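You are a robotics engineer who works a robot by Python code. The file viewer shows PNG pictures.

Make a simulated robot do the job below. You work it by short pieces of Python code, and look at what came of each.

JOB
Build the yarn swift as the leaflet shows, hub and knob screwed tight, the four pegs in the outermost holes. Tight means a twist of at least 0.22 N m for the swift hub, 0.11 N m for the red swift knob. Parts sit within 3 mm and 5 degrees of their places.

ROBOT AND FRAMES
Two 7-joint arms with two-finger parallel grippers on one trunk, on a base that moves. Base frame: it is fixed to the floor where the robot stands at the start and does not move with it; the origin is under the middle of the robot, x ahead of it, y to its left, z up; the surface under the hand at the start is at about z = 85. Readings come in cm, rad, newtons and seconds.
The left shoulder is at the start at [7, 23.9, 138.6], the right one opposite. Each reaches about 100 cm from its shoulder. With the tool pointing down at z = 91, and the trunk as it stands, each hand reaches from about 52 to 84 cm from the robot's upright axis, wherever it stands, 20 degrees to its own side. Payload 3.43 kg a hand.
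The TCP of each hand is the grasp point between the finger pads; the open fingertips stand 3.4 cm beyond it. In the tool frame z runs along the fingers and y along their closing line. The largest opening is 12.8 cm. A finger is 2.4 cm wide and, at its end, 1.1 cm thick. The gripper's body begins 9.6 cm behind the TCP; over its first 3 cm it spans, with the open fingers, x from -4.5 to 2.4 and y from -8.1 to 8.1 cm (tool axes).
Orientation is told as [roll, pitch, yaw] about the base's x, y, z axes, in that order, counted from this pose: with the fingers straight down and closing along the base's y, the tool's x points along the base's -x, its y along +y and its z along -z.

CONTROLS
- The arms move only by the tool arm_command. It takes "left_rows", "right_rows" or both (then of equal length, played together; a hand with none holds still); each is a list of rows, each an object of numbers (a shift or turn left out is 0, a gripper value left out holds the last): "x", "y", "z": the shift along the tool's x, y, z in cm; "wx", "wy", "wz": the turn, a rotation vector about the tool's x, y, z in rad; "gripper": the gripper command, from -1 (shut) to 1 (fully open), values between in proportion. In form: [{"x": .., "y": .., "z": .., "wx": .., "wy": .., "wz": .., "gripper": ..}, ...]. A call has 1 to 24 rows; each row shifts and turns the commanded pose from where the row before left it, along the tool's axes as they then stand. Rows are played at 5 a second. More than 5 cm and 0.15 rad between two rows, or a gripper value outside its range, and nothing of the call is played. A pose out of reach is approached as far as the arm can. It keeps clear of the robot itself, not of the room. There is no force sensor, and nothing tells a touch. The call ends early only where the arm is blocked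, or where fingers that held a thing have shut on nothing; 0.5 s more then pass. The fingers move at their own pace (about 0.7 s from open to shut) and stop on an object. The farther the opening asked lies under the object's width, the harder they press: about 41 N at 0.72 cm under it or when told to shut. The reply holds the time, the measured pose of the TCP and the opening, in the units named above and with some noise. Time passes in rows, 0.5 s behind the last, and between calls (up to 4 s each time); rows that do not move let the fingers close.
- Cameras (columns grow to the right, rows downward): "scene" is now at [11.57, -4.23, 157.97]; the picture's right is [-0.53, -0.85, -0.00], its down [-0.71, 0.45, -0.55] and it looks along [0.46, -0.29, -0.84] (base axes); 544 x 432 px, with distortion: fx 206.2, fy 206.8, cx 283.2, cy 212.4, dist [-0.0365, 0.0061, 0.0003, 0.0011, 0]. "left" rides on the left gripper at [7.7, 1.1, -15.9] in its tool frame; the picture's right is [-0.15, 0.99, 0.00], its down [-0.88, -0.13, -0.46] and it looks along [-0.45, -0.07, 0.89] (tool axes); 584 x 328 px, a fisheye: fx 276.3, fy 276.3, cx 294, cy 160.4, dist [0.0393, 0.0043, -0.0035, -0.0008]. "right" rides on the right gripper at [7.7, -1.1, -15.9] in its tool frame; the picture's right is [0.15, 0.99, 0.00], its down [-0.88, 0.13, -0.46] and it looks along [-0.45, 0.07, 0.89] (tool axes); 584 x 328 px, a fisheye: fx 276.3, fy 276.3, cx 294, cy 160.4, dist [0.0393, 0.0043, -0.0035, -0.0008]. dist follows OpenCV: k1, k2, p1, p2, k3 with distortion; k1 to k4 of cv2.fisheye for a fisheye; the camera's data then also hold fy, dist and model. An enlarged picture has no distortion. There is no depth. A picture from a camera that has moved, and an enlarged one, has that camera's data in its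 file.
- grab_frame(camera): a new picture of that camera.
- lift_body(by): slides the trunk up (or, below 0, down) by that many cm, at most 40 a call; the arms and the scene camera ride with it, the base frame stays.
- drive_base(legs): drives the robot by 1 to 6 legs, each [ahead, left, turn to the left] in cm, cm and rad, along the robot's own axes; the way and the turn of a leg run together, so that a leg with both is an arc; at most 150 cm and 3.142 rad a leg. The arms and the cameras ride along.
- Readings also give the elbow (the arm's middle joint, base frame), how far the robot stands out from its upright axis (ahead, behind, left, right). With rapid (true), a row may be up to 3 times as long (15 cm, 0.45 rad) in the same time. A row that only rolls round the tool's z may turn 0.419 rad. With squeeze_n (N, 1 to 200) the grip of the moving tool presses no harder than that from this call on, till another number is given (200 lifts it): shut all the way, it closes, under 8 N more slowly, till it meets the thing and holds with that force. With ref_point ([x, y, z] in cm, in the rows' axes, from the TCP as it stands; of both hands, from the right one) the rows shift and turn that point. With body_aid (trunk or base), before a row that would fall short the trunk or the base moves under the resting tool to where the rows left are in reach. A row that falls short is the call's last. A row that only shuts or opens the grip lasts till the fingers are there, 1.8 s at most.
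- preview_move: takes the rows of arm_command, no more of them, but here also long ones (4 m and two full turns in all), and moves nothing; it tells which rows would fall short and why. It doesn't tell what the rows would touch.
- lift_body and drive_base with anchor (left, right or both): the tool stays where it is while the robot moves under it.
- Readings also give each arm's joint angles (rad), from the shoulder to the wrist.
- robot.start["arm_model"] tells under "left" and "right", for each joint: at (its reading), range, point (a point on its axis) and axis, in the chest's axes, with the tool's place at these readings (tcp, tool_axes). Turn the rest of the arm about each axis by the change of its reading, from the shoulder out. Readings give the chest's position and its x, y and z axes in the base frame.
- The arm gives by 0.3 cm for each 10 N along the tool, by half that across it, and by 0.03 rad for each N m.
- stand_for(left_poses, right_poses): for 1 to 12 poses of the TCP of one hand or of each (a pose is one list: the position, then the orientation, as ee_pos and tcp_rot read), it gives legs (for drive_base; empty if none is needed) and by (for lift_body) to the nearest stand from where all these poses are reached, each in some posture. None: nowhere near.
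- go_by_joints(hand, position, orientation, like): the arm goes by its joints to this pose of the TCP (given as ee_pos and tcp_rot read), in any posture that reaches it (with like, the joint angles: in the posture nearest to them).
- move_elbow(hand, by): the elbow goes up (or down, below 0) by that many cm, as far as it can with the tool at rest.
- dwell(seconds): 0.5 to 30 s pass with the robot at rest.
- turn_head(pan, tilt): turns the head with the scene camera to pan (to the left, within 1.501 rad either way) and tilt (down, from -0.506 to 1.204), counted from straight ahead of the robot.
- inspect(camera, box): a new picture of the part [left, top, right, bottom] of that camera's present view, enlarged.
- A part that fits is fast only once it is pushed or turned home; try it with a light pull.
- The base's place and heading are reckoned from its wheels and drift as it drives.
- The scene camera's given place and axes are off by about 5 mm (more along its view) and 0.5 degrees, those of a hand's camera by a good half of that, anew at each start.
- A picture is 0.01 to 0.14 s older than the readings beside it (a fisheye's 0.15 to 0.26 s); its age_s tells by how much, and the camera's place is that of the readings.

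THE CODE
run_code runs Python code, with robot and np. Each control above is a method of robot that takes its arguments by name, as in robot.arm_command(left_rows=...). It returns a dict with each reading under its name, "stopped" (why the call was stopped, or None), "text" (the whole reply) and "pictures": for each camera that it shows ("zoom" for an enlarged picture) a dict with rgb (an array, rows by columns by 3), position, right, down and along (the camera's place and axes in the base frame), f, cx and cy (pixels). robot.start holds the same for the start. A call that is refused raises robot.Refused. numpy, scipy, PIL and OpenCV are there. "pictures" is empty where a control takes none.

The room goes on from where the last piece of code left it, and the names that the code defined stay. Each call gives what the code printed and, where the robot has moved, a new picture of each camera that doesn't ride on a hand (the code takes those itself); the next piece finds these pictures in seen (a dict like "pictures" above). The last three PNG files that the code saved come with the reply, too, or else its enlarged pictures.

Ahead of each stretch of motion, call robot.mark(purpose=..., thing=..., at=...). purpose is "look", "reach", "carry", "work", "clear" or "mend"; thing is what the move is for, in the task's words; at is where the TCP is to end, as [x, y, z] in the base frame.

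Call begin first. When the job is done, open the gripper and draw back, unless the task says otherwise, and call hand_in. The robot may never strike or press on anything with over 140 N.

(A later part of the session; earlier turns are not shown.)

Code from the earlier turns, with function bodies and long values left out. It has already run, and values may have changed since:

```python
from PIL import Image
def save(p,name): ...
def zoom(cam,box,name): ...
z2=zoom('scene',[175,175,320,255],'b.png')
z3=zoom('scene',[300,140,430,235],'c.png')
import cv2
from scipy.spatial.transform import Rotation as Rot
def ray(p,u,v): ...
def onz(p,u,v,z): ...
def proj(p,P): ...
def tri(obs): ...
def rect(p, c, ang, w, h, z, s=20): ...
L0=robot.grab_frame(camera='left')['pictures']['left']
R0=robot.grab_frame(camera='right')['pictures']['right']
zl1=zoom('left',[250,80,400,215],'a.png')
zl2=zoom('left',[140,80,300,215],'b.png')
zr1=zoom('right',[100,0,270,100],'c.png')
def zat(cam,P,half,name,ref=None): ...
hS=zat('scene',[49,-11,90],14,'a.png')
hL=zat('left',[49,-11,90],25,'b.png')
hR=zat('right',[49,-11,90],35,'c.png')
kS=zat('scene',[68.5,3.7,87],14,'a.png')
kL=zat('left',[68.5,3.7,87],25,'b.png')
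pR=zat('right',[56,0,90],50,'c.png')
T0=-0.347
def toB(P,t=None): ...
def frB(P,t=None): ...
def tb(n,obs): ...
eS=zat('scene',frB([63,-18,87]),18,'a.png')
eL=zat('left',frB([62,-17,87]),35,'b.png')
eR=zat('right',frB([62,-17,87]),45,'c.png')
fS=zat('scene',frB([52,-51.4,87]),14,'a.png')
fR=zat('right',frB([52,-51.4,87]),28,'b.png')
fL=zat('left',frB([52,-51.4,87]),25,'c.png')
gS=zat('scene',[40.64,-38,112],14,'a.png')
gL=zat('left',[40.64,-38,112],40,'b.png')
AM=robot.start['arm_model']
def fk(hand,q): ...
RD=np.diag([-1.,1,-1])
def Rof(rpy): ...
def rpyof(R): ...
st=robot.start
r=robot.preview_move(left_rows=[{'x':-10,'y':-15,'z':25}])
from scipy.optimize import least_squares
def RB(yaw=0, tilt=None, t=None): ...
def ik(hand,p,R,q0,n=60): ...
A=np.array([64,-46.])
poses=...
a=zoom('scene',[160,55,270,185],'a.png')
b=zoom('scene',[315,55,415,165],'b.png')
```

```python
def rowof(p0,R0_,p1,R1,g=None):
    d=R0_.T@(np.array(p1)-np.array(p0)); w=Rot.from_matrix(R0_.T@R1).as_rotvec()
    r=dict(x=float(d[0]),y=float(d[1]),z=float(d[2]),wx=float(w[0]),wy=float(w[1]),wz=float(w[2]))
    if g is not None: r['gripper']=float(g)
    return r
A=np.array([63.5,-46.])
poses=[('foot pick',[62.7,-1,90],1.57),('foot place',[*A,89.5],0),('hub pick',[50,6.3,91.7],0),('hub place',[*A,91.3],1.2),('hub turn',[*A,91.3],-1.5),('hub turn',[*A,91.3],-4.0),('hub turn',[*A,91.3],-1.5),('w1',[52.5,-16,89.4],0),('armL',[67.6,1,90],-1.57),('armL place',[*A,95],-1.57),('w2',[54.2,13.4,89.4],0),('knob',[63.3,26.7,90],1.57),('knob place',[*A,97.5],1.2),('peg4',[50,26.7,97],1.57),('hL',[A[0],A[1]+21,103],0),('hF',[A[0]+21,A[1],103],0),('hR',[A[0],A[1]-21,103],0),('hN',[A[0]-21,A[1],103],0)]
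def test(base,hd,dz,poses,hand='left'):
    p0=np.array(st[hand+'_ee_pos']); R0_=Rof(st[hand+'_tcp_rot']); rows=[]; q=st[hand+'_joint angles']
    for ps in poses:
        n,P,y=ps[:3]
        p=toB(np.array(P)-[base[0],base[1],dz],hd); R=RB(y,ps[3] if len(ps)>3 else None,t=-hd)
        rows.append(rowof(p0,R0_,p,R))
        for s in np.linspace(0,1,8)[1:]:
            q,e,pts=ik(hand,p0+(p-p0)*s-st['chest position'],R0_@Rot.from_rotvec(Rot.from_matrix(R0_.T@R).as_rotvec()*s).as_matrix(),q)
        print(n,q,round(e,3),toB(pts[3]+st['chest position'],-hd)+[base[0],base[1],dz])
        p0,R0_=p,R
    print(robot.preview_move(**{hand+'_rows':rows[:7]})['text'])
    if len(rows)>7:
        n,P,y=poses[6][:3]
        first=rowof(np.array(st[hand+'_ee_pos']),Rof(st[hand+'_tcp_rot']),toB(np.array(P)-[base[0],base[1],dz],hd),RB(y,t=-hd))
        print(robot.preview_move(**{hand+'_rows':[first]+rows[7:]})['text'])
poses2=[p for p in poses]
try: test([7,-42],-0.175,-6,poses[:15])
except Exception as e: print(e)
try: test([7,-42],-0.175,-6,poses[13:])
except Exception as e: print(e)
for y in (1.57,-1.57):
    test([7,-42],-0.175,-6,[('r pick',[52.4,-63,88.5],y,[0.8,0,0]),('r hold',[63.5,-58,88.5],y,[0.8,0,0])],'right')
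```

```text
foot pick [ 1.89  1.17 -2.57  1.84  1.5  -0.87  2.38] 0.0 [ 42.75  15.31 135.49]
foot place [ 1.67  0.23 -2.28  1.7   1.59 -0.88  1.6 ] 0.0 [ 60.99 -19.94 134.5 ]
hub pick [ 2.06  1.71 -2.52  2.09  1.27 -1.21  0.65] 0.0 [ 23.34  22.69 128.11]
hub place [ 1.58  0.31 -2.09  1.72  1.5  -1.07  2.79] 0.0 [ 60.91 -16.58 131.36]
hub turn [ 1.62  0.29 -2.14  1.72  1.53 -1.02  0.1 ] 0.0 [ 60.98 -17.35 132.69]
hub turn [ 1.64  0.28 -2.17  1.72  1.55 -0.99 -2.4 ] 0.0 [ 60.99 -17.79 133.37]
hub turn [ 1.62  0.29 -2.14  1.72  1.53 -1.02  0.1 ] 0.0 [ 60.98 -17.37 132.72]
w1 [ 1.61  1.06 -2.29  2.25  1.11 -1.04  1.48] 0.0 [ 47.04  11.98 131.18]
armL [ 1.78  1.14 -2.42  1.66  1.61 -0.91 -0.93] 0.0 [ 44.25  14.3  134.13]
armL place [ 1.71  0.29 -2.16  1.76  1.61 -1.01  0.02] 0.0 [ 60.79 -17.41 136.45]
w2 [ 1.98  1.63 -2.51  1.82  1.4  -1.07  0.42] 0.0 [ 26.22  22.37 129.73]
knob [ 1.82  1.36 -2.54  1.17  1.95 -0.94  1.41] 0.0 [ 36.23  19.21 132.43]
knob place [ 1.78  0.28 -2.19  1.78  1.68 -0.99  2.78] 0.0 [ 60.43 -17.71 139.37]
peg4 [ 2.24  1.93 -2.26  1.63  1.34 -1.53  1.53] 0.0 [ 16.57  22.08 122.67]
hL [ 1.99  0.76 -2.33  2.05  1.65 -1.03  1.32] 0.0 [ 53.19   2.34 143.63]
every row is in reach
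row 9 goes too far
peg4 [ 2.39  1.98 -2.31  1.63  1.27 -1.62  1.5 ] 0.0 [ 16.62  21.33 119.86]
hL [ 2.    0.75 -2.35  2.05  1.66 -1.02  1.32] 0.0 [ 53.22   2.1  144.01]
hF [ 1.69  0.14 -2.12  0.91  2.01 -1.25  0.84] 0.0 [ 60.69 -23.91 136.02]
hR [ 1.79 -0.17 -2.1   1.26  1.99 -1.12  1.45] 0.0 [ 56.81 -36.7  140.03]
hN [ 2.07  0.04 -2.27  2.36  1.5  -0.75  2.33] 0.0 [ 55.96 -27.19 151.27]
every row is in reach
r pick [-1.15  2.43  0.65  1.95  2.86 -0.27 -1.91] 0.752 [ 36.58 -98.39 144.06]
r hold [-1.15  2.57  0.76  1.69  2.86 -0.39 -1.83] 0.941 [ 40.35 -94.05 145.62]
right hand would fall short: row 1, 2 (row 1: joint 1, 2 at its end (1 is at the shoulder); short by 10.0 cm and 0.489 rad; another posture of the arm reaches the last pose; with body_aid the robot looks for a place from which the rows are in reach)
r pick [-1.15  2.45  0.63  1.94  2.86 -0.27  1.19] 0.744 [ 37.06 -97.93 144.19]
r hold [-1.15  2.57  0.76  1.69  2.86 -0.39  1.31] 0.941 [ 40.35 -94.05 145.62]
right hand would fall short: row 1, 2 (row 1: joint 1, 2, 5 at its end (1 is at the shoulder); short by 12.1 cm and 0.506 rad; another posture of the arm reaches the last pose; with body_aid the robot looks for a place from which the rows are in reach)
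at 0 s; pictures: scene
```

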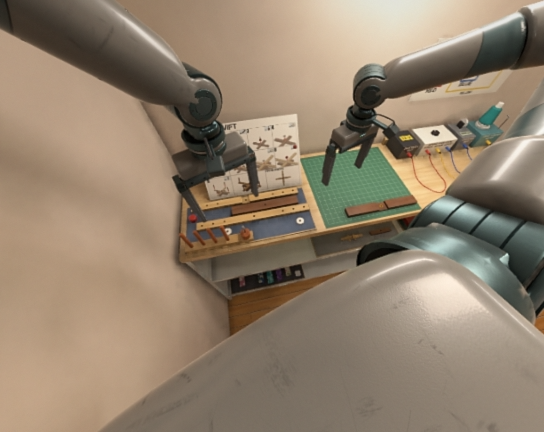

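```python
S=robot.start
def upd(r):
    global S
    if 'left_ee_pos' in r: S=r
    if r.get('stopped'): print('STOPPED:',r['stopped'])
    return r
x0,y0,h0=st['robot x, y, heading']
tgt=frB([7,-42,0]); th=(T0-0.175)-h0
d=toB([tgt[0]-x0,tgt[1]-y0,0],h0)[:2]
V=np.array([[np.sin(th)/th,-(1-np.cos(th))/th],[(1-np.cos(th))/th,np.sin(th)/th]])
v=np.linalg.solve(V,d); print(d,v,th)
endL=frB([43.5,-8.5,108],T0-0.175)+tgt
robot.mark(purpose='reach',thing='yarn swift parts on the bench',at=[float(x) for x in endL])
r=upd(robot.drive_base(legs=[[float(v[0]),float(v[1]),float(th)]])); print(r['text'])
if not r['stopped']:
    r=upd(robot.lift_body(by=-12))
    r=upd(robot.turn_head(pan=0.5,tilt=0.85)); print(r['text'])
```

```text
[ -7.73 -42.01] [  3.48 -43.07] -0.525
time_s: 3.8
left_ee_pos: [24.73, -72.4, 120.01]
left_tcp_rot: [0.0, 0.0, -0.548]
left_opening: 12.79
left_joint angles: [2.419, -0.178, -2.295, 1.963, 2.433, -0.677, 1.365]
left_elbow: [30.02, -49.27, 168.49]
right_ee_pos: [3.45, -101.55, 113.08]
right_tcp_rot: [0.002, 0.001, -0.545]
right_opening: 12.79
right_joint angles: [-0.456, 1.927, 0.169, 2.272, 1.627, -1.131, 0.801]
right_elbow: [-27.23, -105.82, 150.71]
trunk travel left (down, up): [-86.6, 7.4]
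robot x, y, heading: [-8.13, -42.51, -0.547]
stands out: [48.3, 29.9, 30.7, 72.8]
chest position: [-7.86, -42.89, 138.54]
chest axes: [[0.8538, -0.5206, -0.003], [0.5206, 0.8538, 0.0018], [0.0016, -0.0031, 1.0]]
head pan, tilt: [-0.564, 0.99]
time_s: 7.8
left_ee_pos: [24.64, -72.33, 108.12]
left_tcp_rot: [0.0, 0.0, -0.548]
left_opening: 12.79
left_joint angles: [2.419, -0.176, -2.295, 1.962, 2.431, -0.679, 1.365]
left_elbow: [30.32, -49.35, 156.42]
right_ee_pos: [3.3, -101.67, 101.04]
right_tcp_rot: [0.002, 0.001, -0.547]
right_opening: 12.79
right_joint angles: [-0.457, 1.925, 0.173, 2.272, 1.627, -1.134, 0.799]
right_elbow: [-27.49, -105.55, 138.94]
trunk travel left (down, up): [-74.6, 19.4]
robot x, y, heading: [-8.13, -42.51, -0.547]
stands out: [48.3, 29.9, 30.6, 72.9]
chest position: [-7.96, -42.92, 126.53]
chest axes: [[0.8537, -0.5207, -0.003], [0.5207, 0.8537, 0.0024], [0.0013, -0.0036, 1.0]]
head pan, tilt: [0.499, 0.85]
at 8 s; pictures: scene
```

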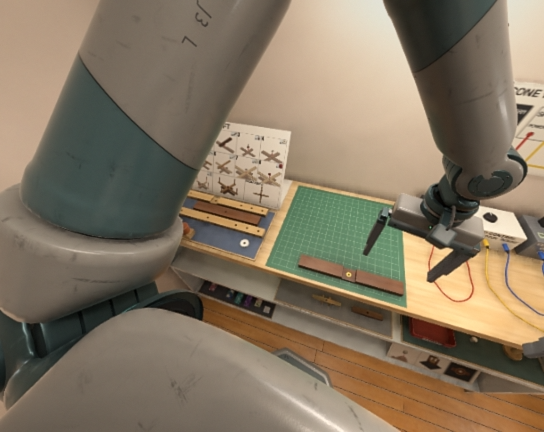

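```python
a=zoom('scene',[205,115,265,165],'a.png')
b=zoom('scene',[195,145,255,195],'b.png')
c=zoom('scene',[235,135,295,210],'c.png')
```

```text
at 8 s; pictures: a.png, b.png, c.png
```

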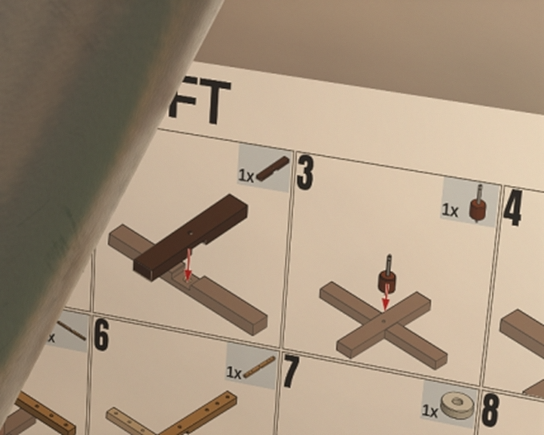

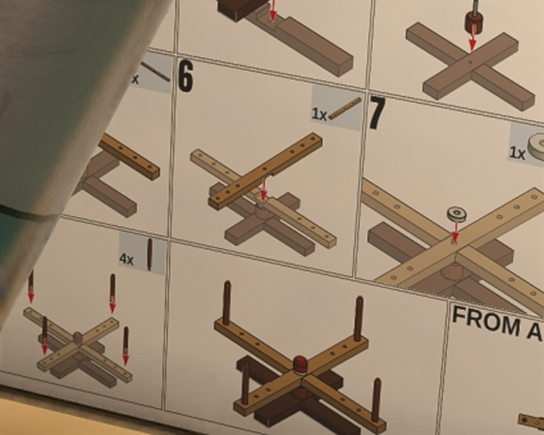

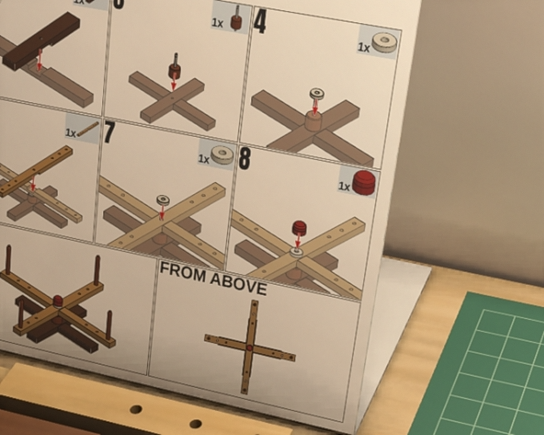

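```python
m1=zoom('scene',[260,180,420,310],'a.png')
im1=rect(m1,frB([68,-47,0]),T0-np.pi/2,50,50,85.3,14)
im0=rect(z3,frB([68,-47,0]),T0-np.pi/2,50,50,85.3,14)
Image.fromarray(np.hstack([im0,im1])).save('b.png')
print({k:v for k,v in m1.items() if k!='rgb'})
L1=robot.grab_frame(camera='left')['pictures']['left']; save(L1,'c.png')
print(L1['position'],robot.grab_frame(camera='left')['pictures']['left']['position'])
```

```text
{'position': array([  4.38, -46.03, 147.07]), 'right': array([-0.05, -1.  , -0.  ]), 'down': array([-0.75,  0.04, -0.66]), 'along': array([ 0.66, -0.03, -0.75]), 'f': 679.2, 'cx': 80.6, 'cy': 108.0, 'age_s': 0.129}
[ 18.55 -67.33 124.05] [ 18.55 -67.33 124.05]
at 8 s; pictures: a.png, b.png, c.png
```

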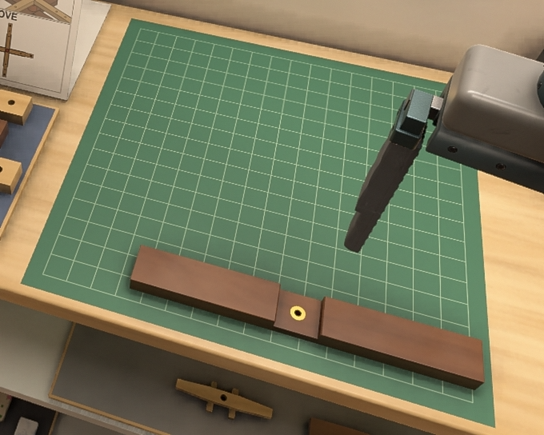

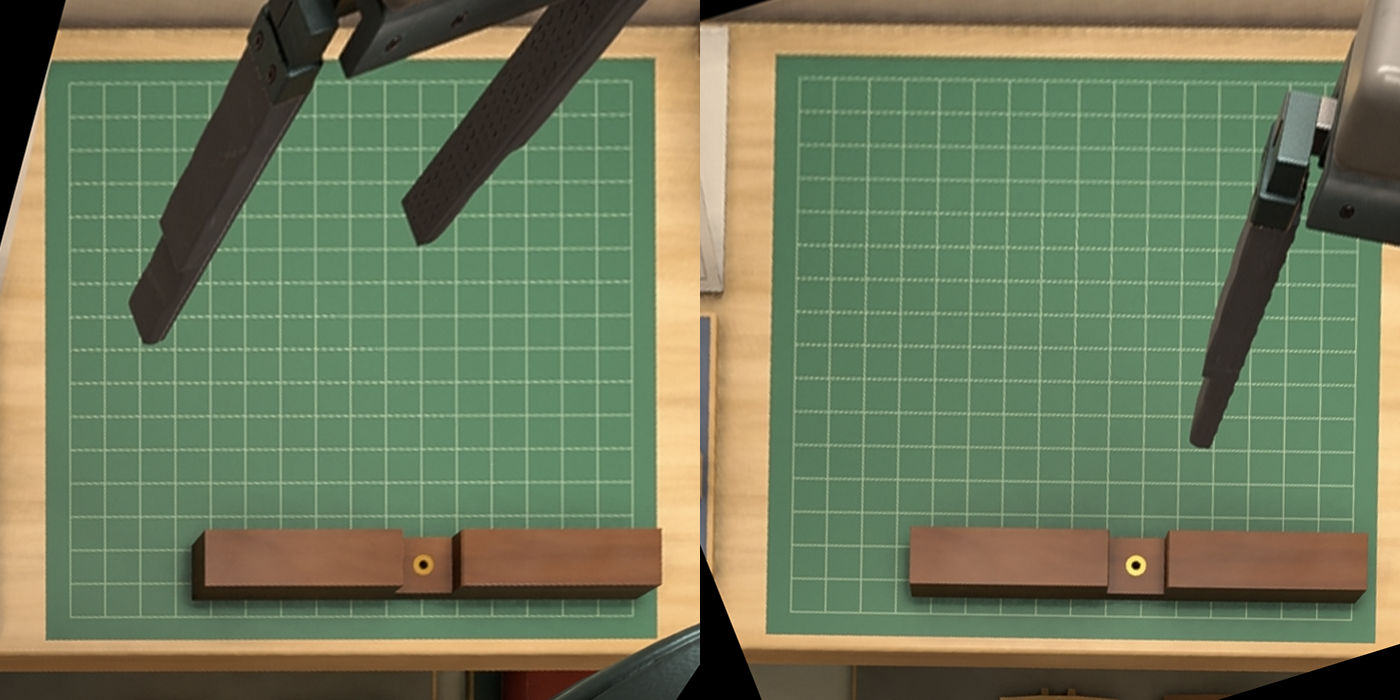

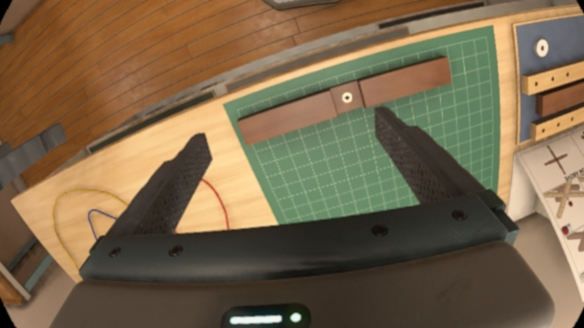

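```python
import scipy.ndimage as ndi
PAR=dict(stand={0:np.array([*frB([68.05,-47.1,0])[:2],T0]),1:np.array([*frB([68.05,-48.85,0])[:2],T0-0.014])},sp=np.array([2.384,2.513]),zm=85.3,
         cam={c:np.zeros(6) for c in('scene','left','right')})
STAND=1
C0=np.array([68.05,-47.1,0])
def M2W(P,s=None,par=None):
    x,y,t=(par or PAR)['stand'][STAND if s is None else s]
    return (np.array(P,float)-C0)@Rot.from_euler('z',t).as_matrix().T+[x,y,0]
def W2M(P,s=None,par=None):
    x,y,t=(par or PAR)['stand'][STAND if s is None else s]
    return (np.array(P,float)-[x,y,0])@Rot.from_euler('z',t).as_matrix()+C0
def RM(s=None,par=None): return Rot.from_euler('z',(par or PAR)['stand'][STAND if s is None else s][2]).as_matrix()
def inM(p,par=None,extra=None):
    """picture with its camera put in the mat frame, mount error corrected"""
    par=par or PAR
    R=np.stack([p['right'],p['down'],p['along']],1); U,_,Vt=np.linalg.svd(R); R=U@Vt
    e=par['cam'][p['cam']]+(0 if extra is None else extra)
    o=np.array(p['position'])+R@e[:3]; R=R@Rot.from_rotvec(e[3:]).as_matrix()
    R=RM(p['stand'],par).T@R
    q=dict(p); q.update(position=W2M(o,p['stand'],par),right=R[:,0],down=R[:,1],along=R[:,2]); return q
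def gridP(ij,par=None):
    par=par or PAR; ij=np.array(ij,float)
    return np.c_[C0[:2]+ij*par['sp'],np.full(len(ij),par['zm'])]
def detect(p,search=0.7):
    q=inM(p); H,W=p['rgb'].shape[:2]; s=40; h=0.7
    g=p['rgb'].astype(np.float32)
    n=int((h+search)*s); m=int(h*s)
    xs=np.arange(-m,m+1)/s; l=np.exp(-(xs/0.06)**2/2); T=np.maximum(l[:,None],l[None,:]).astype(np.float32)
    gx=np.arange(-n,n+1)/s; GA,GB=np.meshgrid(gx,gx,indexing='ij'); off=np.c_[GA.ravel(),GB.ravel(),0*GA.ravel()]
    out=[]
    for i in range(-7,8):
        for j in range(-7,8):
            P=gridP([[i,j]])[0]
            if (P-q['position'])@q['along']<3: continue
            u,v=proj(q,P)[0]
            if not(5<u<W-5 and 5<v<H-5): continue
            uv=proj(q,P+off).reshape(GA.shape+(2,)).astype(np.float32)
            pat=cv2.remap(g,uv[...,0],uv[...,1],cv2.INTER_CUBIC)
            cc=cv2.matchTemplate(pat.mean(2),T,cv2.TM_CCOEFF_NORMED)
            k=np.unravel_index(cc.argmax(),cc.shape)
            if cc[k]<0.72 or min(k)<1 or max(k)>cc.shape[0]-2: continue
            w=pat[k[0]:k[0]+2*m+1,k[1]:k[1]+2*m+1]
            if (w[...,1]>w[...,0]+2).mean()<0.985: continue
            def sub(a,b,c): return 0.5*(a-c)/(a-2*b+c)
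            da=(k[0]+sub(cc[k[0]-1,k[1]],cc[k],cc[k[0]+1,k[1]])-(n-m))/s; db=(k[1]+sub(cc[k[0],k[1]-1],cc[k],cc[k[0],k[1]+1])-(n-m))/s
            out.append([i,j,*proj(q,P+[da,db,0])[0],da,db])
    return np.array(out).reshape(-1,6)
CAL=[]
def addcal(p,search=0.7):
    d=detect(p,search)
    print(p['cam'],len(d),d[:,4:].mean(0) if len(d) else '',d[:,4:].std(0) if len(d) else '')
    if len(d)>=4: CAL.append(({k:v for k,v in p.items() if k!='rgb'},d))
def key(p): return (p['cam'],)+tuple(np.round(p['position'],2))
NOISE={}
def calib():
    global PAR
    keys=sorted(set(key(p) for p,_ in CAL)); stands=sorted(PAR['stand'])
    def unpack(x):
        par=dict(cam={c:x[6*i:6*i+6] for i,c in enumerate(('scene','left','right'))},sp=x[18:20],zm=x[20],stand={s:x[21+3*i:24+3*i] for i,s in enumerate(stands)})
        o=21+3*len(stands); return par,{k:x[o+6*i:o+6*i+6] for i,k in enumerate(keys)}
    x0=np.r_[PAR['cam']['scene'],PAR['cam']['left'],PAR['cam']['right'],PAR['sp'],PAR['zm'],np.concatenate([PAR['stand'][s] for s in stands]),np.concatenate([NOISE.get(k,np.zeros(6)) for k in keys])]
    def res(x,show=False):
        par,nz=unpack(x); r=[]
        for p,d in CAL:
            e=proj(inM(p,par,nz[key(p)]),gridP(d[:,:2],par))-d[:,2:4]
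            if show: print(round(float(e.std()),2),end=' ')
            r.append(e.ravel()/0.4)
        for c,sg in(('scene',1),('left',.6),('right',.6)): r.append(par['cam'][c]/(sg*np.array([.4,.4,.6,.007,.007,.007])))
        for k in keys: r.append(nz[k]/np.array([.05,.05,.05,.0015,.0015,.0015]))
        return np.concatenate(r)
    sol=least_squares(res,x0,loss='soft_l1',f_scale=2.5,x_scale='jac'); res(sol.x,True); print()
    PAR,nz=unpack(sol.x); NOISE.update(nz)
    sd=np.sqrt(np.diag(np.linalg.inv(sol.jac.T@sol.jac))); sp,_=unpack(sd)
    with np.printoptions(precision=4):
        for c in PAR['cam']: print(c,PAR['cam'][c],'+-',sp['cam'][c])
        print(PAR['sp'],PAR['zm'],sp['zm'],PAR['stand'],sp['stand'])
        for k in keys[-6:]: print(k[0],nz[k])
def zoom(cam,box,name=None):
    p=robot.inspect(camera=cam,box=[float(x) for x in box])['pictures']['zoom']; p['cam']=cam; p['stand']=STAND
    if name: save(p,name)
    return p
def grab(cam,name=None):
    p=robot.grab_frame(camera=cam)['pictures'][cam]; p['cam']=cam; p['stand']=STAND
    if name: save(p,name)
    return p
for c,ps in(('scene',[z2,z3,hS,kS,eS,fS,gS]),('left',[L0,zl1,zl2,hL,kL,eL,fL,gL]),('right',[R0,zr1,hR,pR,eR,fR])):
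    for p in ps: p['cam']=c; p['stand']=0
m1['cam']='scene'; m1['stand']=1
for p in (z3,fL,gL,zr1,R0,m1,zoom('left',[250,90,400,240]),zoom('left',[380,30,520,190]),zoom('scene',[280,190,360,255])): addcal(p)
calib()
R1=grab('right','a.png')
```

```text
scene 169 [0.03 0.08] [0.04 0.03]
left 29 [ 0.52 -0.4 ] [0.04 0.07]
left 66 [ 0.56 -0.34] [0.07 0.09]
right 100 [0.48 0.36] [0.02 0.07]
right 161 [0.43 0.26] [0.05 0.1 ]
scene 180 [0.09 0.07] [0.02 0.04]
left 54 [-0.25 -0.03] [0.04 0.02]
left 36 [-0.27 -0.04] [0.03 0.01]
scene 122 [0.03 0.03] [0.01 0.04]
0.09 0.17 0.18 0.2 0.15 0.16 0.23 0.19 0.2 
scene [-0.2058  0.1483 -0.387   0.0029 -0.0033  0.0034] +- [0.1111 0.1489 0.206  0.0012 0.0019 0.0022]
left [0.3276 0.0977 0.2321 0.0017 0.0026 0.0028] +- [0.1181 0.1315 0.2292 0.0011 0.0015 0.0024]
right [ 0.0993 -0.1574 -0.4287 -0.0024  0.0026 -0.    ] +- [0.1842 0.1571 0.2364 0.0016 0.0019 0.0025]
[2.4098 2.5265] 84.93258722048516 0.3159033591887076 {0: array([ 48.5292, -67.3896,  -0.3474]), 1: array([ 47.6872, -68.7889,  -0.3646])} {0: array([0.227 , 0.263 , 0.0025]), 1: array([0.1934, 0.1687, 0.0028])}
left [ 0.0169 -0.0098  0.0489  0.0003 -0.0002 -0.0001]
left [-0.0042  0.014  -0.0437 -0.      0.0005  0.0005]
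right [ 0.0043 -0.0066 -0.0075 -0.0003  0.0003 -0.    ]
scene [ 0.0061  0.0043 -0.0255  0.      0.0003  0.0004]
scene [-0.0093 -0.002   0.0228  0.0001 -0.0005 -0.0002]
at 8 s; pictures: a.png
```

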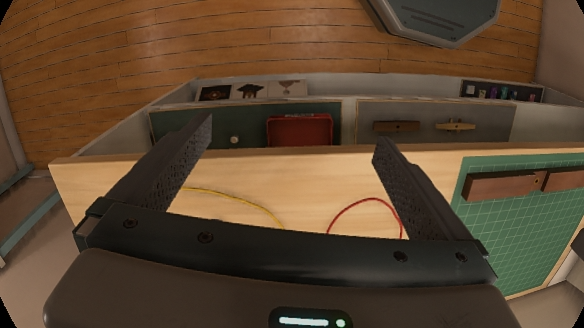

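```python
addcal(zoom('right',[450,180,560,290]))
a=zoom('left',[175,115,230,170]); b=zoom('left',[355,90,410,145]); tipL=(a,b)
Image.fromarray(np.hstack([a['rgb'],b['rgb']])).save('a.png')
a=zoom('right',[175,100,230,155]); b=zoom('right',[355,120,410,175]); tipR=(a,b)
Image.fromarray(np.clip(np.hstack([a['rgb'],b['rgb']])*1.8,0,255).astype(np.uint8)).save('b.png')
def pose(h,r=None):
    r=r or S
    return W2M(r[h+'_ee_pos']),RM().T@Rof(r[h+'_tcp_rot'])
for h,ps in(('left',tipL),('right',tipR)):
    p,R=pose(h)
    for pic,sg in zip(ps,(-1,1)):
        print(h,proj(inM(pic),[p+R@[x,sg*6.395,3.4] for x in(-1,0,1)]).ravel(),pic['f'])
```

```text
right 17 [0.41 0.6 ] [0.05 0.06]
left [383.01 433.73 353.46 341.94 322.63 246.13] 2178.6
left [199.55 462.75 197.99 363.33 196.36 259.39] 2178.6
right [355.44 369.25 355.82 271.91 356.22 170.22] 2178.6
right [147.16 373.86 174.4  284.2  202.81 190.71] 2178.6
at 8 s; pictures: a.png, b.png
```

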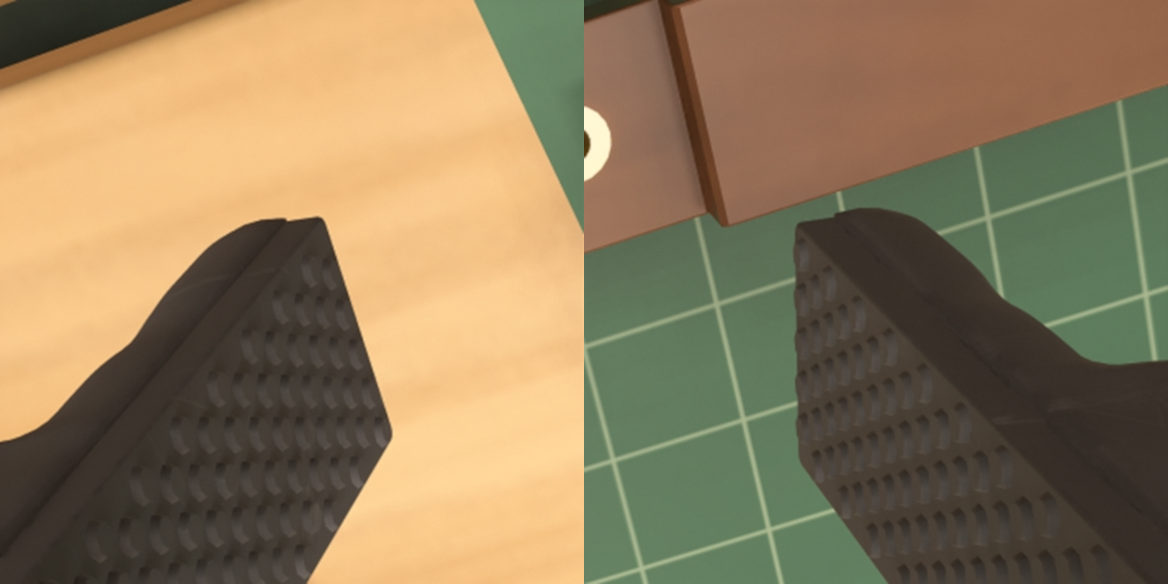

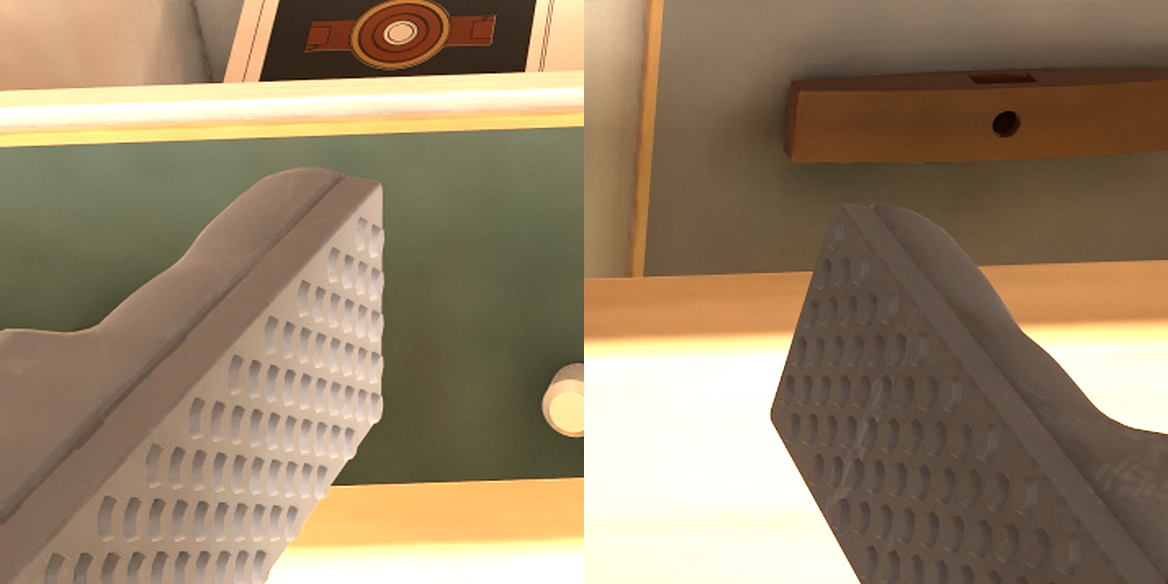

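```python
TIPS=[(tipL[0],pose('left',S),-1,[(323,216),(393,436)],S['left_ee_pos'],S['left_tcp_rot']),(tipL[1],None,1,[(213,222),(215,460)],S['left_ee_pos'],S['left_tcp_rot']),
      (tipR[0],None,-1,[(382,181),(383,418)],S['right_ee_pos'],S['right_tcp_rot']),(tipR[1],None,1,[(252,202),(186,415)],S['right_ee_pos'],S['right_tcp_rot'])]
with np.printoptions(precision=4):
    for pic,ss,h in((tipL[0],S,'left'),(L0,st,'left'),(tipR[0],S,'right'),(R0,st,'right')):
        R=Rof(ss[h+'_tcp_rot']); print(R.T@(pic['position']-ss[h+'_ee_pos']),R.T@pic['along'],R.T@pic['right'])
def calib():
    global PAR
    keys=list(dict.fromkeys(key(p) for p,_ in CAL)); stands=sorted(PAR['stand'])
    def unpack(x):
        par=dict(cam={c:x[6*i:6*i+6] for i,c in enumerate(('scene','left','right'))},sp=x[18:20],zm=x[20],tip=x[21:24],stand={s:x[24+3*i:27+3*i] for i,s in enumerate(stands)})
        o=24+3*len(stands); return par,{k:x[o+6*i:o+6*i+6] for i,k in enumerate(keys)}
    x0=np.r_[PAR['cam']['scene'],PAR['cam']['left'],PAR['cam']['right'],PAR['sp'],PAR['zm'],PAR.get('tip',[1.15,6.4,3.4]),np.concatenate([PAR['stand'][s] for s in stands]),np.concatenate([NOISE.get(k,np.zeros(6)) for k in keys])]
    def res(x,show=False):
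        par,nz=unpack(x); r=[]
        for p,d in CAL:
            e=proj(inM(p,par,nz[key(p)]),gridP(d[:,:2],par))-d[:,2:4]
            if show: print(round(float(e.std()),2),end=' ')
            r.append(e.ravel()/0.4)
        w,y,z=par['tip']
        for pic,_,sg,uv,pos,rot in TIPS:
            P=np.array(pos)+np.array([[w,sg*y,z],[-w,sg*y,z]])@Rof(rot).T
            e=proj(inM(pic,par),W2M(P,1,par))-uv; r.append(e.ravel()/3)
            if show: print(e.ravel(),end='')
        r.append((par['tip']-[1.15,6.41,3.4])/[.1,.04,.08])
        for c,sg in(('scene',1),('left',.6),('right',.6)): r.append(par['cam'][c]/(sg*np.array([.4,.4,.6,.007,.007,.007])))
        for k in keys: r.append(nz[k]/np.array([.05,.05,.05,.0015,.0015,.0015]))
        return np.concatenate(r)
    sol=least_squares(res,x0,loss='soft_l1',f_scale=2.5,x_scale='jac',max_nfev=25); res(sol.x,True); print()
    PAR,nz=unpack(sol.x); NOISE.update(nz)
    sd=np.sqrt(np.diag(np.linalg.inv(sol.jac.T@sol.jac))); sp,_=unpack(sd)
    with np.printoptions(precision=4):
        for c in PAR['cam']: print(c,PAR['cam'][c],'+-',sp['cam'][c])
        print(PAR['sp'],PAR['zm'],sp['zm'],PAR['tip'],PAR['stand'],sp['stand'])
        for k in keys[-6:]: print(k[0],nz[k])
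calib()
```

```text
[  7.8031   1.0951 -15.93  ] [-0.4496 -0.0646  0.8909] [-0.146   0.9893 -0.0019]
[  7.75     1.276  -16.0087] [-0.4498 -0.0677  0.8906] [-0.146   0.9893  0.0015]
[  7.4558  -0.9981 -15.9446] [-0.4493  0.0671  0.8908] [ 0.1467  0.9891 -0.0005]
[  7.54    -1.1783 -15.8324] [-0.4489  0.065   0.8912] [0.1465 0.9893 0.0017]
0.09 0.17 0.18 0.19 0.15 0.16 0.23 0.18 0.2 0.15 [-1.48  1.05 -0.02  1.47][ 0.42 -0.56  2.14  1.04][ 2.19  1.37 -0.09 -3.08][-1.14 -1.57 -1.54  0.04]
scene [-0.2193  0.1144 -0.3441  0.0029 -0.0008  0.0065] +- [0.0744 0.0849 0.131  0.0011 0.0013 0.0014]
left [0.251  0.2226 0.3528 0.0011 0.0012 0.0061] +- [0.028  0.0433 0.1213 0.0011 0.0011 0.0013]
right [-0.1518 -0.3902 -0.2578 -0.0002 -0.0015  0.0031] +- [0.0335 0.0482 0.1238 0.0015 0.0013 0.0013]
[2.4196 2.5369] 84.64612905868013 0.13873867290373926 [1.1659 6.4164 3.3908] {0: array([ 48.4373, -67.8235,  -0.3518]), 1: array([ 47.8418, -69.0418,  -0.3684])} {0: array([0.0866, 0.0772, 0.0013]), 1: array([0.0742, 0.0649, 0.0015])}
scene [-0.0138 -0.0007  0.0044  0.0001 -0.0004  0.0002]
left [-0.0391 -0.0147 -0.0359  0.0006  0.0001  0.0011]
right [ 0.0192  0.0844 -0.0995 -0.0024  0.0018  0.0005]
scene [ 0.0104  0.0025 -0.0067 -0.      0.0003  0.0001]
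left [ 0.0185 -0.0704  0.0941  0.0011 -0.0005 -0.0001]
right [-0.0118  0.0009  0.0361  0.0004 -0.0016 -0.0002]
at 8 s; pictures: none, as the robot has not moved
```

```python
def camnom(h):
    s=1 if h=='left' else -1
    al=np.array([-0.4494,-s*0.0663,0.8909]); al/=np.linalg.norm(al); rt=np.array([-s*0.1461,0.9893,0]); rt-=al*(al@rt); rt/=np.linalg.norm(rt)
    return np.array([7.7,s*1.13,-15.9]),np.stack([rt,np.cross(al,rt),al],1)
def toolW(p):
    o,Rc=camnom(p['cam']); R=np.stack([p['right'],p['down'],p['along']],1); U,_,Vt=np.linalg.svd(R); R=U@Vt@Rc.T
    return np.array(p['position'])-R@o,R
def toolM(p):
    t,R=toolW(p); return W2M(t,p['stand']),RM(p['stand']).T@R
TIPS=[(pic,None,sg,uv,toolW(pic)[0],rpyof(toolW(pic)[1])) for pic,_,sg,uv,_,_ in TIPS]
calib()
def tm(n,obs):
    X,e=tri([(inM(p,extra=NOISE.get(key(p))),u,v) for p,u,v in obs]); print(n,X,e); return X
def om(p,u,v,z): return onz(inM(p,extra=NOISE.get(key(p))),u,v,z)
def parts():
    tm('hub tip',[(hS,246,124),(hL,281,383),(hR,382,399)])
    tm('hubtop',[(hS,276,210),(hL,289,314),(hR,270,313)])
    tm('rack far',[(hS,377,187),(hL,173,326),(hR,107,277)])
    tm('rack near',[(hS,397,296),(hL,197,181),(hR,188,188)])
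    tm('rack bottom near',[(hS,402,328),(hL,202,161),(hR,150,162)])
    tm('washer2',[(hS,23,197),(hL,552,485),(hR,246,439)])
    tm('washer1',[(z2,470,238),(zl2,128,131),(eR,520,29)])
    tm('knobtop',[(kS,274,217),(kL,294,304)])
    tm('peg1 top',[(z2,175,260),(zl1,291,249),(pR,329,283)])
    tm('peg2 top',[(z2,125,269),(zl1,398,269),(pR,393,320)])
    tm('armU holeL',[(kS,410,338),(kL,210,114),(pR,171,335)])
    tm('armU L far',[(kS,338,304),(kL,267,183),(pR,173,363)])
    tm('armU L near',[(kS,337,402),(kL,306,73),(pR,215,329)])
    tm('armU R near',[(eS,425,369),(eL,154,113),(eR,274,82)])
    tm('armU R near bot',[(eS,420,402),(eL,193,93),(eR,270,61)])
    tm('armU R far',[(eS,391,282),(eL,160,219),(eR,210,185)])
    tm('armU holeR',[(eS,345,336),(eL,230,179),(eR,308,169)])
    tm('footU near',[(eS,268,273),(eL,291,277),(eR,310,278)])
    tm('footU near bot',[(eL,324,251),(eR,304,249)])
    tm('footU far',[(eS,236,170),(eL,295,400),(eR,236,394)])
    tm('armL near',[(eS,263,131),(eL,257,431),(eR,168,411)])
    tm('armL near bot',[(eS,260,167),(eL,287,405),(eR,166,381)])
    tm('armL far',[(eS,240,54),(eR,114,496)])
    tm('armL holeR',[(eS,188,102),(eR,201,483)])
    tm('tray corner',[(eS,317,64),(eL,196,491),(eR,20,437)])
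    tm('nut',[(fS,263,229),(fR,317,176),(fL,347,324),(m1,297.5,313)])
    tm('notch floor near R',[(fS,360,270),(fR,238,12),(fL,274,263)])
    tm('notch floor far R',[(fS,296,167),(fR,191,221),(fL,311,364)])
    tm('notch top far R',[(fS,315,145),(fR,158,215),(fL,281,365)])
    tm('notch top near L',[(fS,237,278),(fR,432,127),(fL,362,288)])
    tm('notch top far L',[(fS,180,171),(fR,378,333),(fL,396,388)])
parts()
```

```text
0.09 0.18 0.18 0.19 0.15 0.16 0.23 0.19 0.2 0.13 [-2.21 -1.5  -1.17 -0.73][ 0.73 -0.02  2.06  1.9 ][ 2.99  1.31  0.26 -3.36][-1.7   0.68 -2.48  1.87]
scene [-0.1501  0.0826 -0.3492  0.0029 -0.0025  0.0044] +- [0.0743 0.0838 0.1318 0.0011 0.0013 0.0014]
left [0.2322 0.1736 0.2544 0.0018 0.0019 0.0043] +- [0.0283 0.0428 0.1217 0.0011 0.0011 0.0013]
right [-0.0686 -0.1578 -0.2357 -0.0009 -0.0001  0.001 ] +- [0.0332 0.0468 0.1252 0.0014 0.0013 0.0013]
[2.4128 2.5298] 84.85361981093268 0.13846941084042286 [1.1683 6.4292 3.3923] {0: array([ 48.5532, -67.6094,  -0.3487]), 1: array([ 47.7611, -68.9521,  -0.3661])} {0: array([0.0832, 0.0773, 0.0013]), 1: array([0.0748, 0.0641, 0.0015])}
scene [-0.0168 -0.0153  0.027   0.0002 -0.0006 -0.0002]
left [-0.0176  0.0214 -0.0182 -0.0002  0.0008  0.0001]
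right [ 0.0253  0.0067 -0.1415 -0.0012  0.0017 -0.    ]
scene [ 0.0145  0.0166 -0.0295 -0.0001  0.0005  0.0004]
left [ 0.0441 -0.0032  0.1     0.0002 -0.0001 -0.0003]
right [-0.0062 -0.0355  0.0259  0.0017 -0.0011 -0.0007]
hub tip [49.38  6.61 95.17] [0.11, 0.05, 0.06]
hubtop [49.36  6.61 90.66] [0.1, 0.06, 0.04]
rack far [51.06  4.14 87.79] [0.09, 0.04, 0.06]
rack near [47.71  4.11 87.78] [0.12, 0.07, 0.06]
rack bottom near [47.73  4.15 85.83] [0.06, 0.02, 0.04]
washer2 [53.56 13.72 86.55] [0.08, 0.04, 0.04]
washer1 [ 52.19 -15.52  86.47] [0.08, 0.01, 0.06]
knobtop [62.82 27.29 87.29] [0.07, 0.07]
peg1 top [49.27 13.51 97.93] [0.07, 0.05, 0.03]
peg2 top [49.28 17.95 97.94] [0.06, 0.03, 0.03]
armU holeL [57.71 23.35 87.66] [0.06, 0.01, 0.06]
armU L far [59.3  25.34 87.63] [0.08, 0.04, 0.04]
armU L near [56.09 25.28 87.72] [0.08, 0.03, 0.05]
armU R near [ 56.19 -20.51  87.39] [0.07, 0.06, 0.03]
armU R near bot [ 56.18 -20.45  85.61] [0.14, 0.09, 0.06]
armU R far [ 59.36 -20.49  87.41] [0.05, 0.05, 0.01]
armU holeR [ 57.74 -18.54  87.47] [0.06, 0.03, 0.03]
footU near [ 60.32 -16.9   87.64] [0.06, 0.04, 0.02]
footU near bot [ 60.32 -16.8   85.73] [0.01, 0.01]
footU far [ 64.21 -16.87  87.75] [0.1, 0.06, 0.05]
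armL near [ 65.69 -18.14  87.46] [0.08, 0.04, 0.05]
armL near bot [ 65.71 -18.11  85.68] [0.11, 0.06, 0.06]
armL far [ 68.66 -18.19  87.69] [0.09, 0.09]
armL holeR [ 67.21 -16.19  87.57] [0.06, 0.06]
tray corner [ 69.28 -20.94  85.76] [0.11, 0.05, 0.06]
nut [ 51.91 -51.6   85.79] [0.05, 0.02, 0.01, 0.02]
notch floor near R [ 49.96 -53.7   85.72] [0.08, 0.07, 0.04]
notch floor far R [ 53.89 -53.71  85.69] [0.09, 0.06, 0.08]
notch top far R [ 53.89 -53.85  86.67] [0.1, 0.09, 0.01]
notch top near L [ 49.96 -49.43  86.71] [0.05, 0.02, 0.06]
notch top far L [ 53.88 -49.48  86.7 ] [0.08, 0.06, 0.06]
at 8 s; pictures: none, as the robot has not moved
```

```python
from scipy.spatial.transform import Slerp
def RY(yaw=0,tilt=None): return RB(yaw,tilt,t=0)
def chest(P,R):
    C=np.array(S['chest axes']).T
    return C.T@(M2W(P)-S['chest position']),C.T@RM()@R
def unchest(P): return W2M(np.array(P)@np.array(S['chest axes'])+S['chest position'])
CMD={h:pose(h) for h in('left','right')}
def G(op): return float(np.clip(op/6.4-1,-1,1))
def mark(purpose,thing,P): robot.mark(purpose=purpose,thing=thing,at=[float(x) for x in M2W(P)])
def plan(h,wps,v=4.5,w=0.14,grip=None,blend=2,ease=True,start=None):
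    """wps: list of (P,R) in mat frame; returns rows on a smooth path"""
    p0,R0_=start or CMD[h]; Ps=[np.array(p0,float)]; Rs=[R0_]; ts=[0.]
    for P,R in wps:
        R=Rs[-1] if R is None else R; P=np.array(P,float)
        dt=max(np.linalg.norm(P-Ps[-1])/v,Rot.from_matrix(Rs[-1].T@R).magnitude()/w,1e-3)
        Ps.append(P); Rs.append(R); ts.append(ts[-1]+dt)
    Ps=np.array(Ps); T=ts[-1]; sl=Slerp(ts,Rot.from_matrix(Rs))
    n=max(1,int(np.ceil(T+(1 if ease and T>1.5 else 0)-1e-6)))
    wt=np.ones(n)
    if ease and T>1.5: wt[0]=wt[-1]=0.5
    tt=np.minimum(np.cumsum(wt)/wt.sum()*T,T)
    def at(t):
        b=min(blend/2,t,T-t); u=np.linspace(t-b,t+b,15)
        return np.array([np.interp(u,ts,Ps[:,k]).mean() for k in range(3)])
    rows=[]; pp,RR=Ps[0],Rs[0]; path=[]
    for t in tt:
        P,R=at(t),sl(t).as_matrix(); rows.append(rowof(pp,RR,P,R,grip)); pp,RR=P,R; path.append((P,R))
    return rows,path
def advance(h,rows):
    p,R=CMD[h]
    for r in rows:
        p=p+R@[r.get('x',0),r.get('y',0),r.get('z',0)]; R=R@Rot.from_rotvec([r.get('wx',0),r.get('wy',0),r.get('wz',0)]).as_matrix()
    CMD[h]=(p,R)
LOG=[]
def report(h):
    p,R=pose(h); pc,Rc=CMD[h]
    e=Rot.from_matrix(R@Rc.T).as_rotvec(); LOG.append((h,S['time_s'],pc,p-pc,e))
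    print(h,'t',S['time_s'],'pos',p,'meas-cmd',p-pc,'mrad',np.round(e*1000,1),'open',S[h+'_opening'],'q',np.array(S[h+'_joint angles']),'elbow',W2M(S[h+'_elbow']))
def play(h,rows,quiet=False,**kw):
    k=int(np.ceil(len(rows)/24)); m=int(np.ceil(len(rows)/k))
    for i in range(0,len(rows),m):
        r=upd(robot.arm_command(**{h+'_rows':rows[i:i+m]},**kw)); advance(h,rows[i:i+m])
        if r['stopped']:
            print(r['text']); report(h); CMD[h]=pose(h); raise RuntimeError('stopped')
    if not quiet: report(h)
    return r
def check(h,rows):
    return robot.preview_move(**{h+'_rows':rows[:24]})['text']
def go(h,wps,squeeze=None,**kw):
    rows,path=plan(h,wps,**kw); t=check(h,rows)
    if t!='every row is in reach': raise RuntimeError(t)
    return play(h,rows,**({} if squeeze is None else dict(squeeze_n=squeeze)))
def sim(h,wps,**kw):
    rows,path=plan(h,wps,**kw); q=S[h+'_joint angles']
    for P,R in path: q,e,pts=ik(h,*chest(P,R),q)
    print(len(rows),'rows',check(h,rows),q,round(e,3),'elbow',unchest(pts[3]))
print(CMD['left'][0],CMD['right'][0],unchest([[6.6,24,0],[6.6,-24,0]]),inM(m1)['position'])
Rr=RY(np.pi/2,[0.85,0,0])
pre=np.array([51.9,-69,95.]); rng=np.random.default_rng(0); lim=np.array(AM['right']['range']); sols=[]
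for _ in range(60):
    q,e,pts=ik('right',*chest(pre,Rr),rng.uniform(lim[:,0],lim[:,1]),120)
    if e<1e-3:
        q2,e2,pts2=ik('right',*chest([63.5,-60.5,88.3],Rr),q)
        sols.append((unchest(pts[3])[2],q,unchest(pts[3]),q2,round(e2,3),unchest(pts2[3])))
for s in sorted(sols,key=lambda s:s[0]): print(*s[1:])
sim('right',[(pre,Rr)])
sim('left',[([55,-28,106],RY(0.8))])
```

```text
[ 47.67 -58.53 108.12] [ 38.25 -93.57 101.04] [[ 17.53 -20.33 126.57]
 [  8.86 -67.54 126.45]] [ 19.01 -41.18 147.28]
[ 0.4   0.37 -0.03  1.92 -1.7   2.01  2.15] [ 24.38 -85.55  90.95] [ 0.55  0.19 -0.22  1.53 -1.95  1.82  1.95] 0.0 [ 31.79 -78.85  92.13]
[ 0.4   0.37 -0.03  1.92  1.44 -2.01 -1.  ] [ 24.39 -85.54  90.95] [ 0.55  0.19 -0.22  1.53  1.19 -1.82 -1.2 ] 0.0 [ 31.8  -78.85  92.13]
[ 0.43  0.59 -0.26  1.92  1.58 -1.73 -0.98] [ 22.51 -93.08  95.11] [ 0.6   0.34 -0.44  1.53  1.37 -1.63 -1.14] 0.0 [ 31.63 -84.52  94.49]
[ 0.45  0.63 -0.31  1.92 -1.53  1.67  2.16] [ 22.26 -94.6   96.32] [ 0.62  0.37 -0.5   1.53 -1.73  1.59  2.01] 0.0 [ 31.68 -85.71  95.2 ]
[ 0.5   0.74 -0.45  1.92 -1.46  1.53  2.15] [ 21.96 -97.76  99.37] [ 0.66  0.44 -0.62  1.53 -1.65  1.49  2.02] 0.0 [ 31.93 -88.26  97.06]
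[ 0.59  0.84 -0.62  1.92  1.76 -1.39 -1.01] [  22.01 -100.55  102.92] [ 0.73  0.51 -0.76  1.53  1.59 -1.38 -1.11] 0.0 [ 32.4  -90.71  99.37]
[ 0.66  0.89 -0.74  1.92  1.8  -1.31 -1.03] [  22.22 -102.04  105.31] [ 0.78  0.55 -0.87  1.53  1.65 -1.3  -1.12] 0.0 [ 32.82 -92.15 101.06]
[ 0.87  0.99 -1.06  1.92 -1.22  1.12  2.05] [  23.17 -104.57  110.99] [ 0.93  0.63 -1.14  1.53 -1.32  1.12  1.99] 0.0 [ 34.19 -94.99 105.76]
[ 1.22  1.04 -1.55  1.92 -1.04  0.9   1.93] [  25.21 -106.03  118.23] [ 1.18  0.67 -1.56  1.53 -1.04  0.89  1.88] 0.0 [ 36.8  -96.88 112.97]
[ 1.57  1.   -2.03  1.92  2.36 -0.72 -1.41] [  27.91 -105.66  125.04] [ 1.41  0.64 -1.94  1.53  2.44 -0.71 -1.47] 0.0 [ 39.61 -96.37 119.48]
[ 1.75 -0.4   2.29  1.92  1.57  1.76 -0.07] [ 51.03 -60.16 131.45] [ 1.7  -0.4   2.52  1.53  1.65  1.5   0.28] 0.0 [ 51.14 -59.65 129.28]
[ 1.79 -0.36  2.36  1.92  1.53  1.68 -0.07] [ 51.   -61.69 133.28] [ 1.7  -0.4   2.52  1.53  1.65  1.5   0.28] 0.0 [ 51.14 -59.65 129.28]
[ 1.89  0.83 -2.53  1.92 -0.24  0.56  1.26] [  32.59 -102.32  133.55] [ 1.63  0.52 -2.35  1.53 -0.14  0.6   1.26] 0.0 [ 43.14 -93.13 126.39]
[-1.13  2.49  0.33  1.92 -2.86 -0.56 -2.35] [ 36.56 -97.75 138.62] [-1.15  2.57  0.52  1.61 -2.77 -0.58 -2.29] 0.625 [ 39.16 -95.04 138.96]
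[-1.12  2.53  0.29  1.92 -2.77 -0.58 -2.43] [ 37.32 -96.74 139.39] [-1.15  2.57  0.51  1.61 -2.75 -0.59 -2.31] 0.624 [ 39.15 -95.07 138.93]
[-1.1   2.57  0.24  1.92  0.47  0.6   0.63] [ 38.13 -95.57 140.17] [-1.15  2.57  0.5   1.61  0.41  0.59  0.81] 0.623 [ 39.13 -95.09 138.91]
15 rows right hand would fall short: row 14, 15 (row 14: joint 1, 5 at its end (1 is at the shoulder); short by 1.1 cm and 0.07 rad; another posture of the arm reaches the last pose; with body_aid the robot looks for a place from which the rows are in reach) [-1.15  2.31  0.61  1.92  2.86 -0.55 -1.87] 0.198 elbow [  31.68 -102.23  136.42]
9 rows every row is in reach [ 2.39  0.59 -2.57  2.29  1.87 -0.84  2.23] 0.0 elbow [ 48.25  -2.95 151.28]
at 8 s; pictures: scene
```

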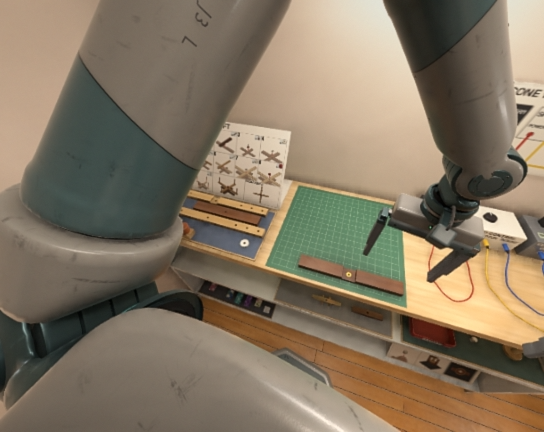

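```python
mark('reach','upper foot bar',[62.3,-19,89.5])
go('left',[([58,-27,102],RY(-1.2))],grip=G(7))
S1=grab('scene')
a=zoom('scene',[170,105,250,185],'a.png')
L2=grab('left','b.png')
print(toolM(L2)[0],CMD['left'][0])
```

```text
left t 10.8 pos [ 57.95 -26.94 101.93] meas-cmd [-0.05  0.06 -0.07] mrad [-0.9 -0.4  4.1] open 6.96 q [ 2.02  0.83 -2.18  2.23  1.65 -1.18  0.28] elbow [ 50.97   4.25 138.1 ]
[ 57.82 -26.7  101.99] [ 58. -27. 102.]
at 11 s; pictures: scene, a.png, b.png
```

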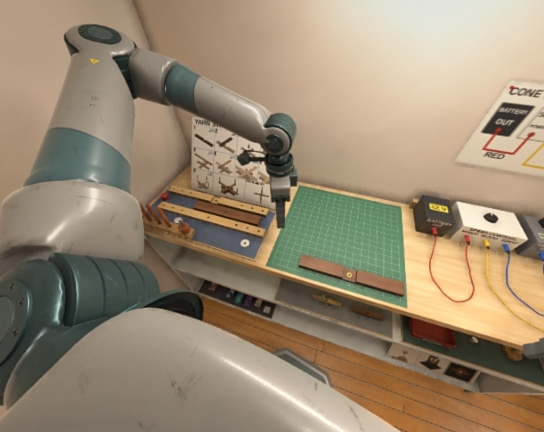

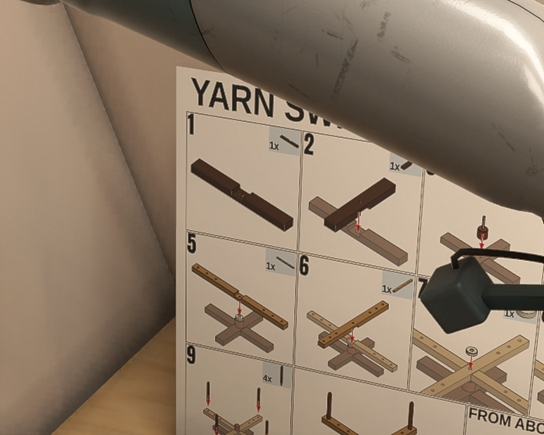

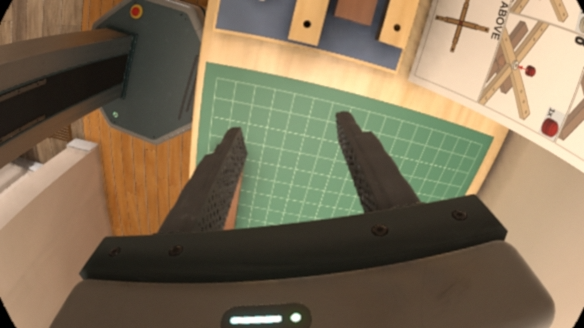

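```python
addcal(zoom('left',[205,65,365,225])); addcal(zoom('left',[345,85,485,225])); addcal(zoom('scene',[280,185,410,305]))
calib()
pre=np.array([51.9,-69.5,94.5])
qt,e,_=ik('right',*chest(pre,Rr),[0.72,0.92,-0.84,1.92,1.84,-1.25,-1.04]); print(qt,e)
q0=np.array(S['right_joint angles'])
for s in np.linspace(0,1,9):
    p,R,pts,_=fk('right',q0+(qt-q0)*s); print(unchest(p),unchest(p+R@[0,6.4,3.4])[2].round(1),unchest(p+R@[0,-6.4,3.4])[2].round(1),unchest(p+R@[9,0,-16]),unchest(pts[3]))
```

```text
left 42 [-0.1   0.08] [0.01 0.01]
left 17 [-0.09  0.09] [0.01 0.01]
scene 201 [0.04 0.04] [0.01 0.01]
0.09 0.18 0.18 0.19 0.15 0.16 0.23 0.19 0.2 0.13 0.21 0.2 0.1 [-2.9  -1.93 -1.98 -1.07][0.48 0.42 1.7  2.4 ][ 3.25  0.9   0.34 -3.82][-1.92  0.98 -2.78  2.08]
scene [-0.1833  0.0998 -0.4137  0.0027 -0.0029  0.0036] +- [0.0633 0.0792 0.1197 0.001  0.0011 0.0012]
left [0.2403 0.1817 0.2543 0.0022 0.0018 0.0036] +- [0.0253 0.0413 0.1104 0.0009 0.001  0.0011]
right [-0.0737 -0.148  -0.2464 -0.0006  0.0002  0.0005] +- [0.0325 0.0466 0.1156 0.0014 0.0013 0.0012]
[2.4142 2.5322] 84.84340882555333 0.11187001074429684 [1.1683 6.4304 3.3895] {0: array([ 48.5704, -67.6232,  -0.3481]), 1: array([ 47.7634, -68.8741,  -0.365 ])} {0: array([0.0749, 0.0643, 0.0012]), 1: array([0.0456, 0.0447, 0.0012])}
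right [ 0.0293  0.0163 -0.1502 -0.0012  0.0016 -0.    ]
scene [ 0.0067 -0.0041 -0.0393 -0.0002  0.0001  0.0005]
left [ 0.0555 -0.0215  0.06    0.0003  0.0005 -0.0007]
right [-0.0058 -0.0365  0.0237  0.0016 -0.0008 -0.0011]
left [ 0.0358  0.0225  0.0395  0.0001  0.0005 -0.0001]
scene [-0.0076  0.0331  0.0014 -0.     -0.     -0.0004]
[ 0.71  0.93 -0.84  1.91  1.85 -1.25 -1.07] 1.4775133025845634e-07
[ 38.01 -93.24 101.25] 97.8 97.9 [ 29.17 -91.61 117.26] [  11.13 -108.15  138.9 ]
[ 37.41 -94.42 100.03] 97.2 96.0 [ 27.92 -95.18 115.72] [   7.39 -109.16  134.95]
[ 37.51 -94.19  98.23] 96.2 93.7 [ 27.43 -97.81 113.14] [   5.06 -109.69  130.19]
[ 38.49 -92.6   96.24] 94.9 91.2 [ 28.13 -99.37 109.8 ] [   4.31 -109.74  125.01]
[ 40.37 -89.76  94.45] 93.6 89.2 [ 30.31 -99.74 106.12] [   5.2  -109.33  119.85]
[ 42.99 -85.81  93.22] 92.6 88.2 [ 34.05 -98.79 102.63] [   7.66 -108.46  115.13]
[ 46.03 -80.95  92.78] 92.0 88.3 [ 39.19 -96.45  99.87] [  11.5  -107.12  111.23]
[ 49.12 -75.43  93.23] 91.9 89.8 [ 45.33 -92.66  98.33] [  16.46 -105.31  108.47]
[ 51.9 -69.5  94.5] 92.3 92.3 [ 51.9  -87.46  98.3 ] [  22.16 -103.03  107.08]
at 11 s; pictures: 087_zoom.png, 088_zoom.png, 089_zoom.png
```

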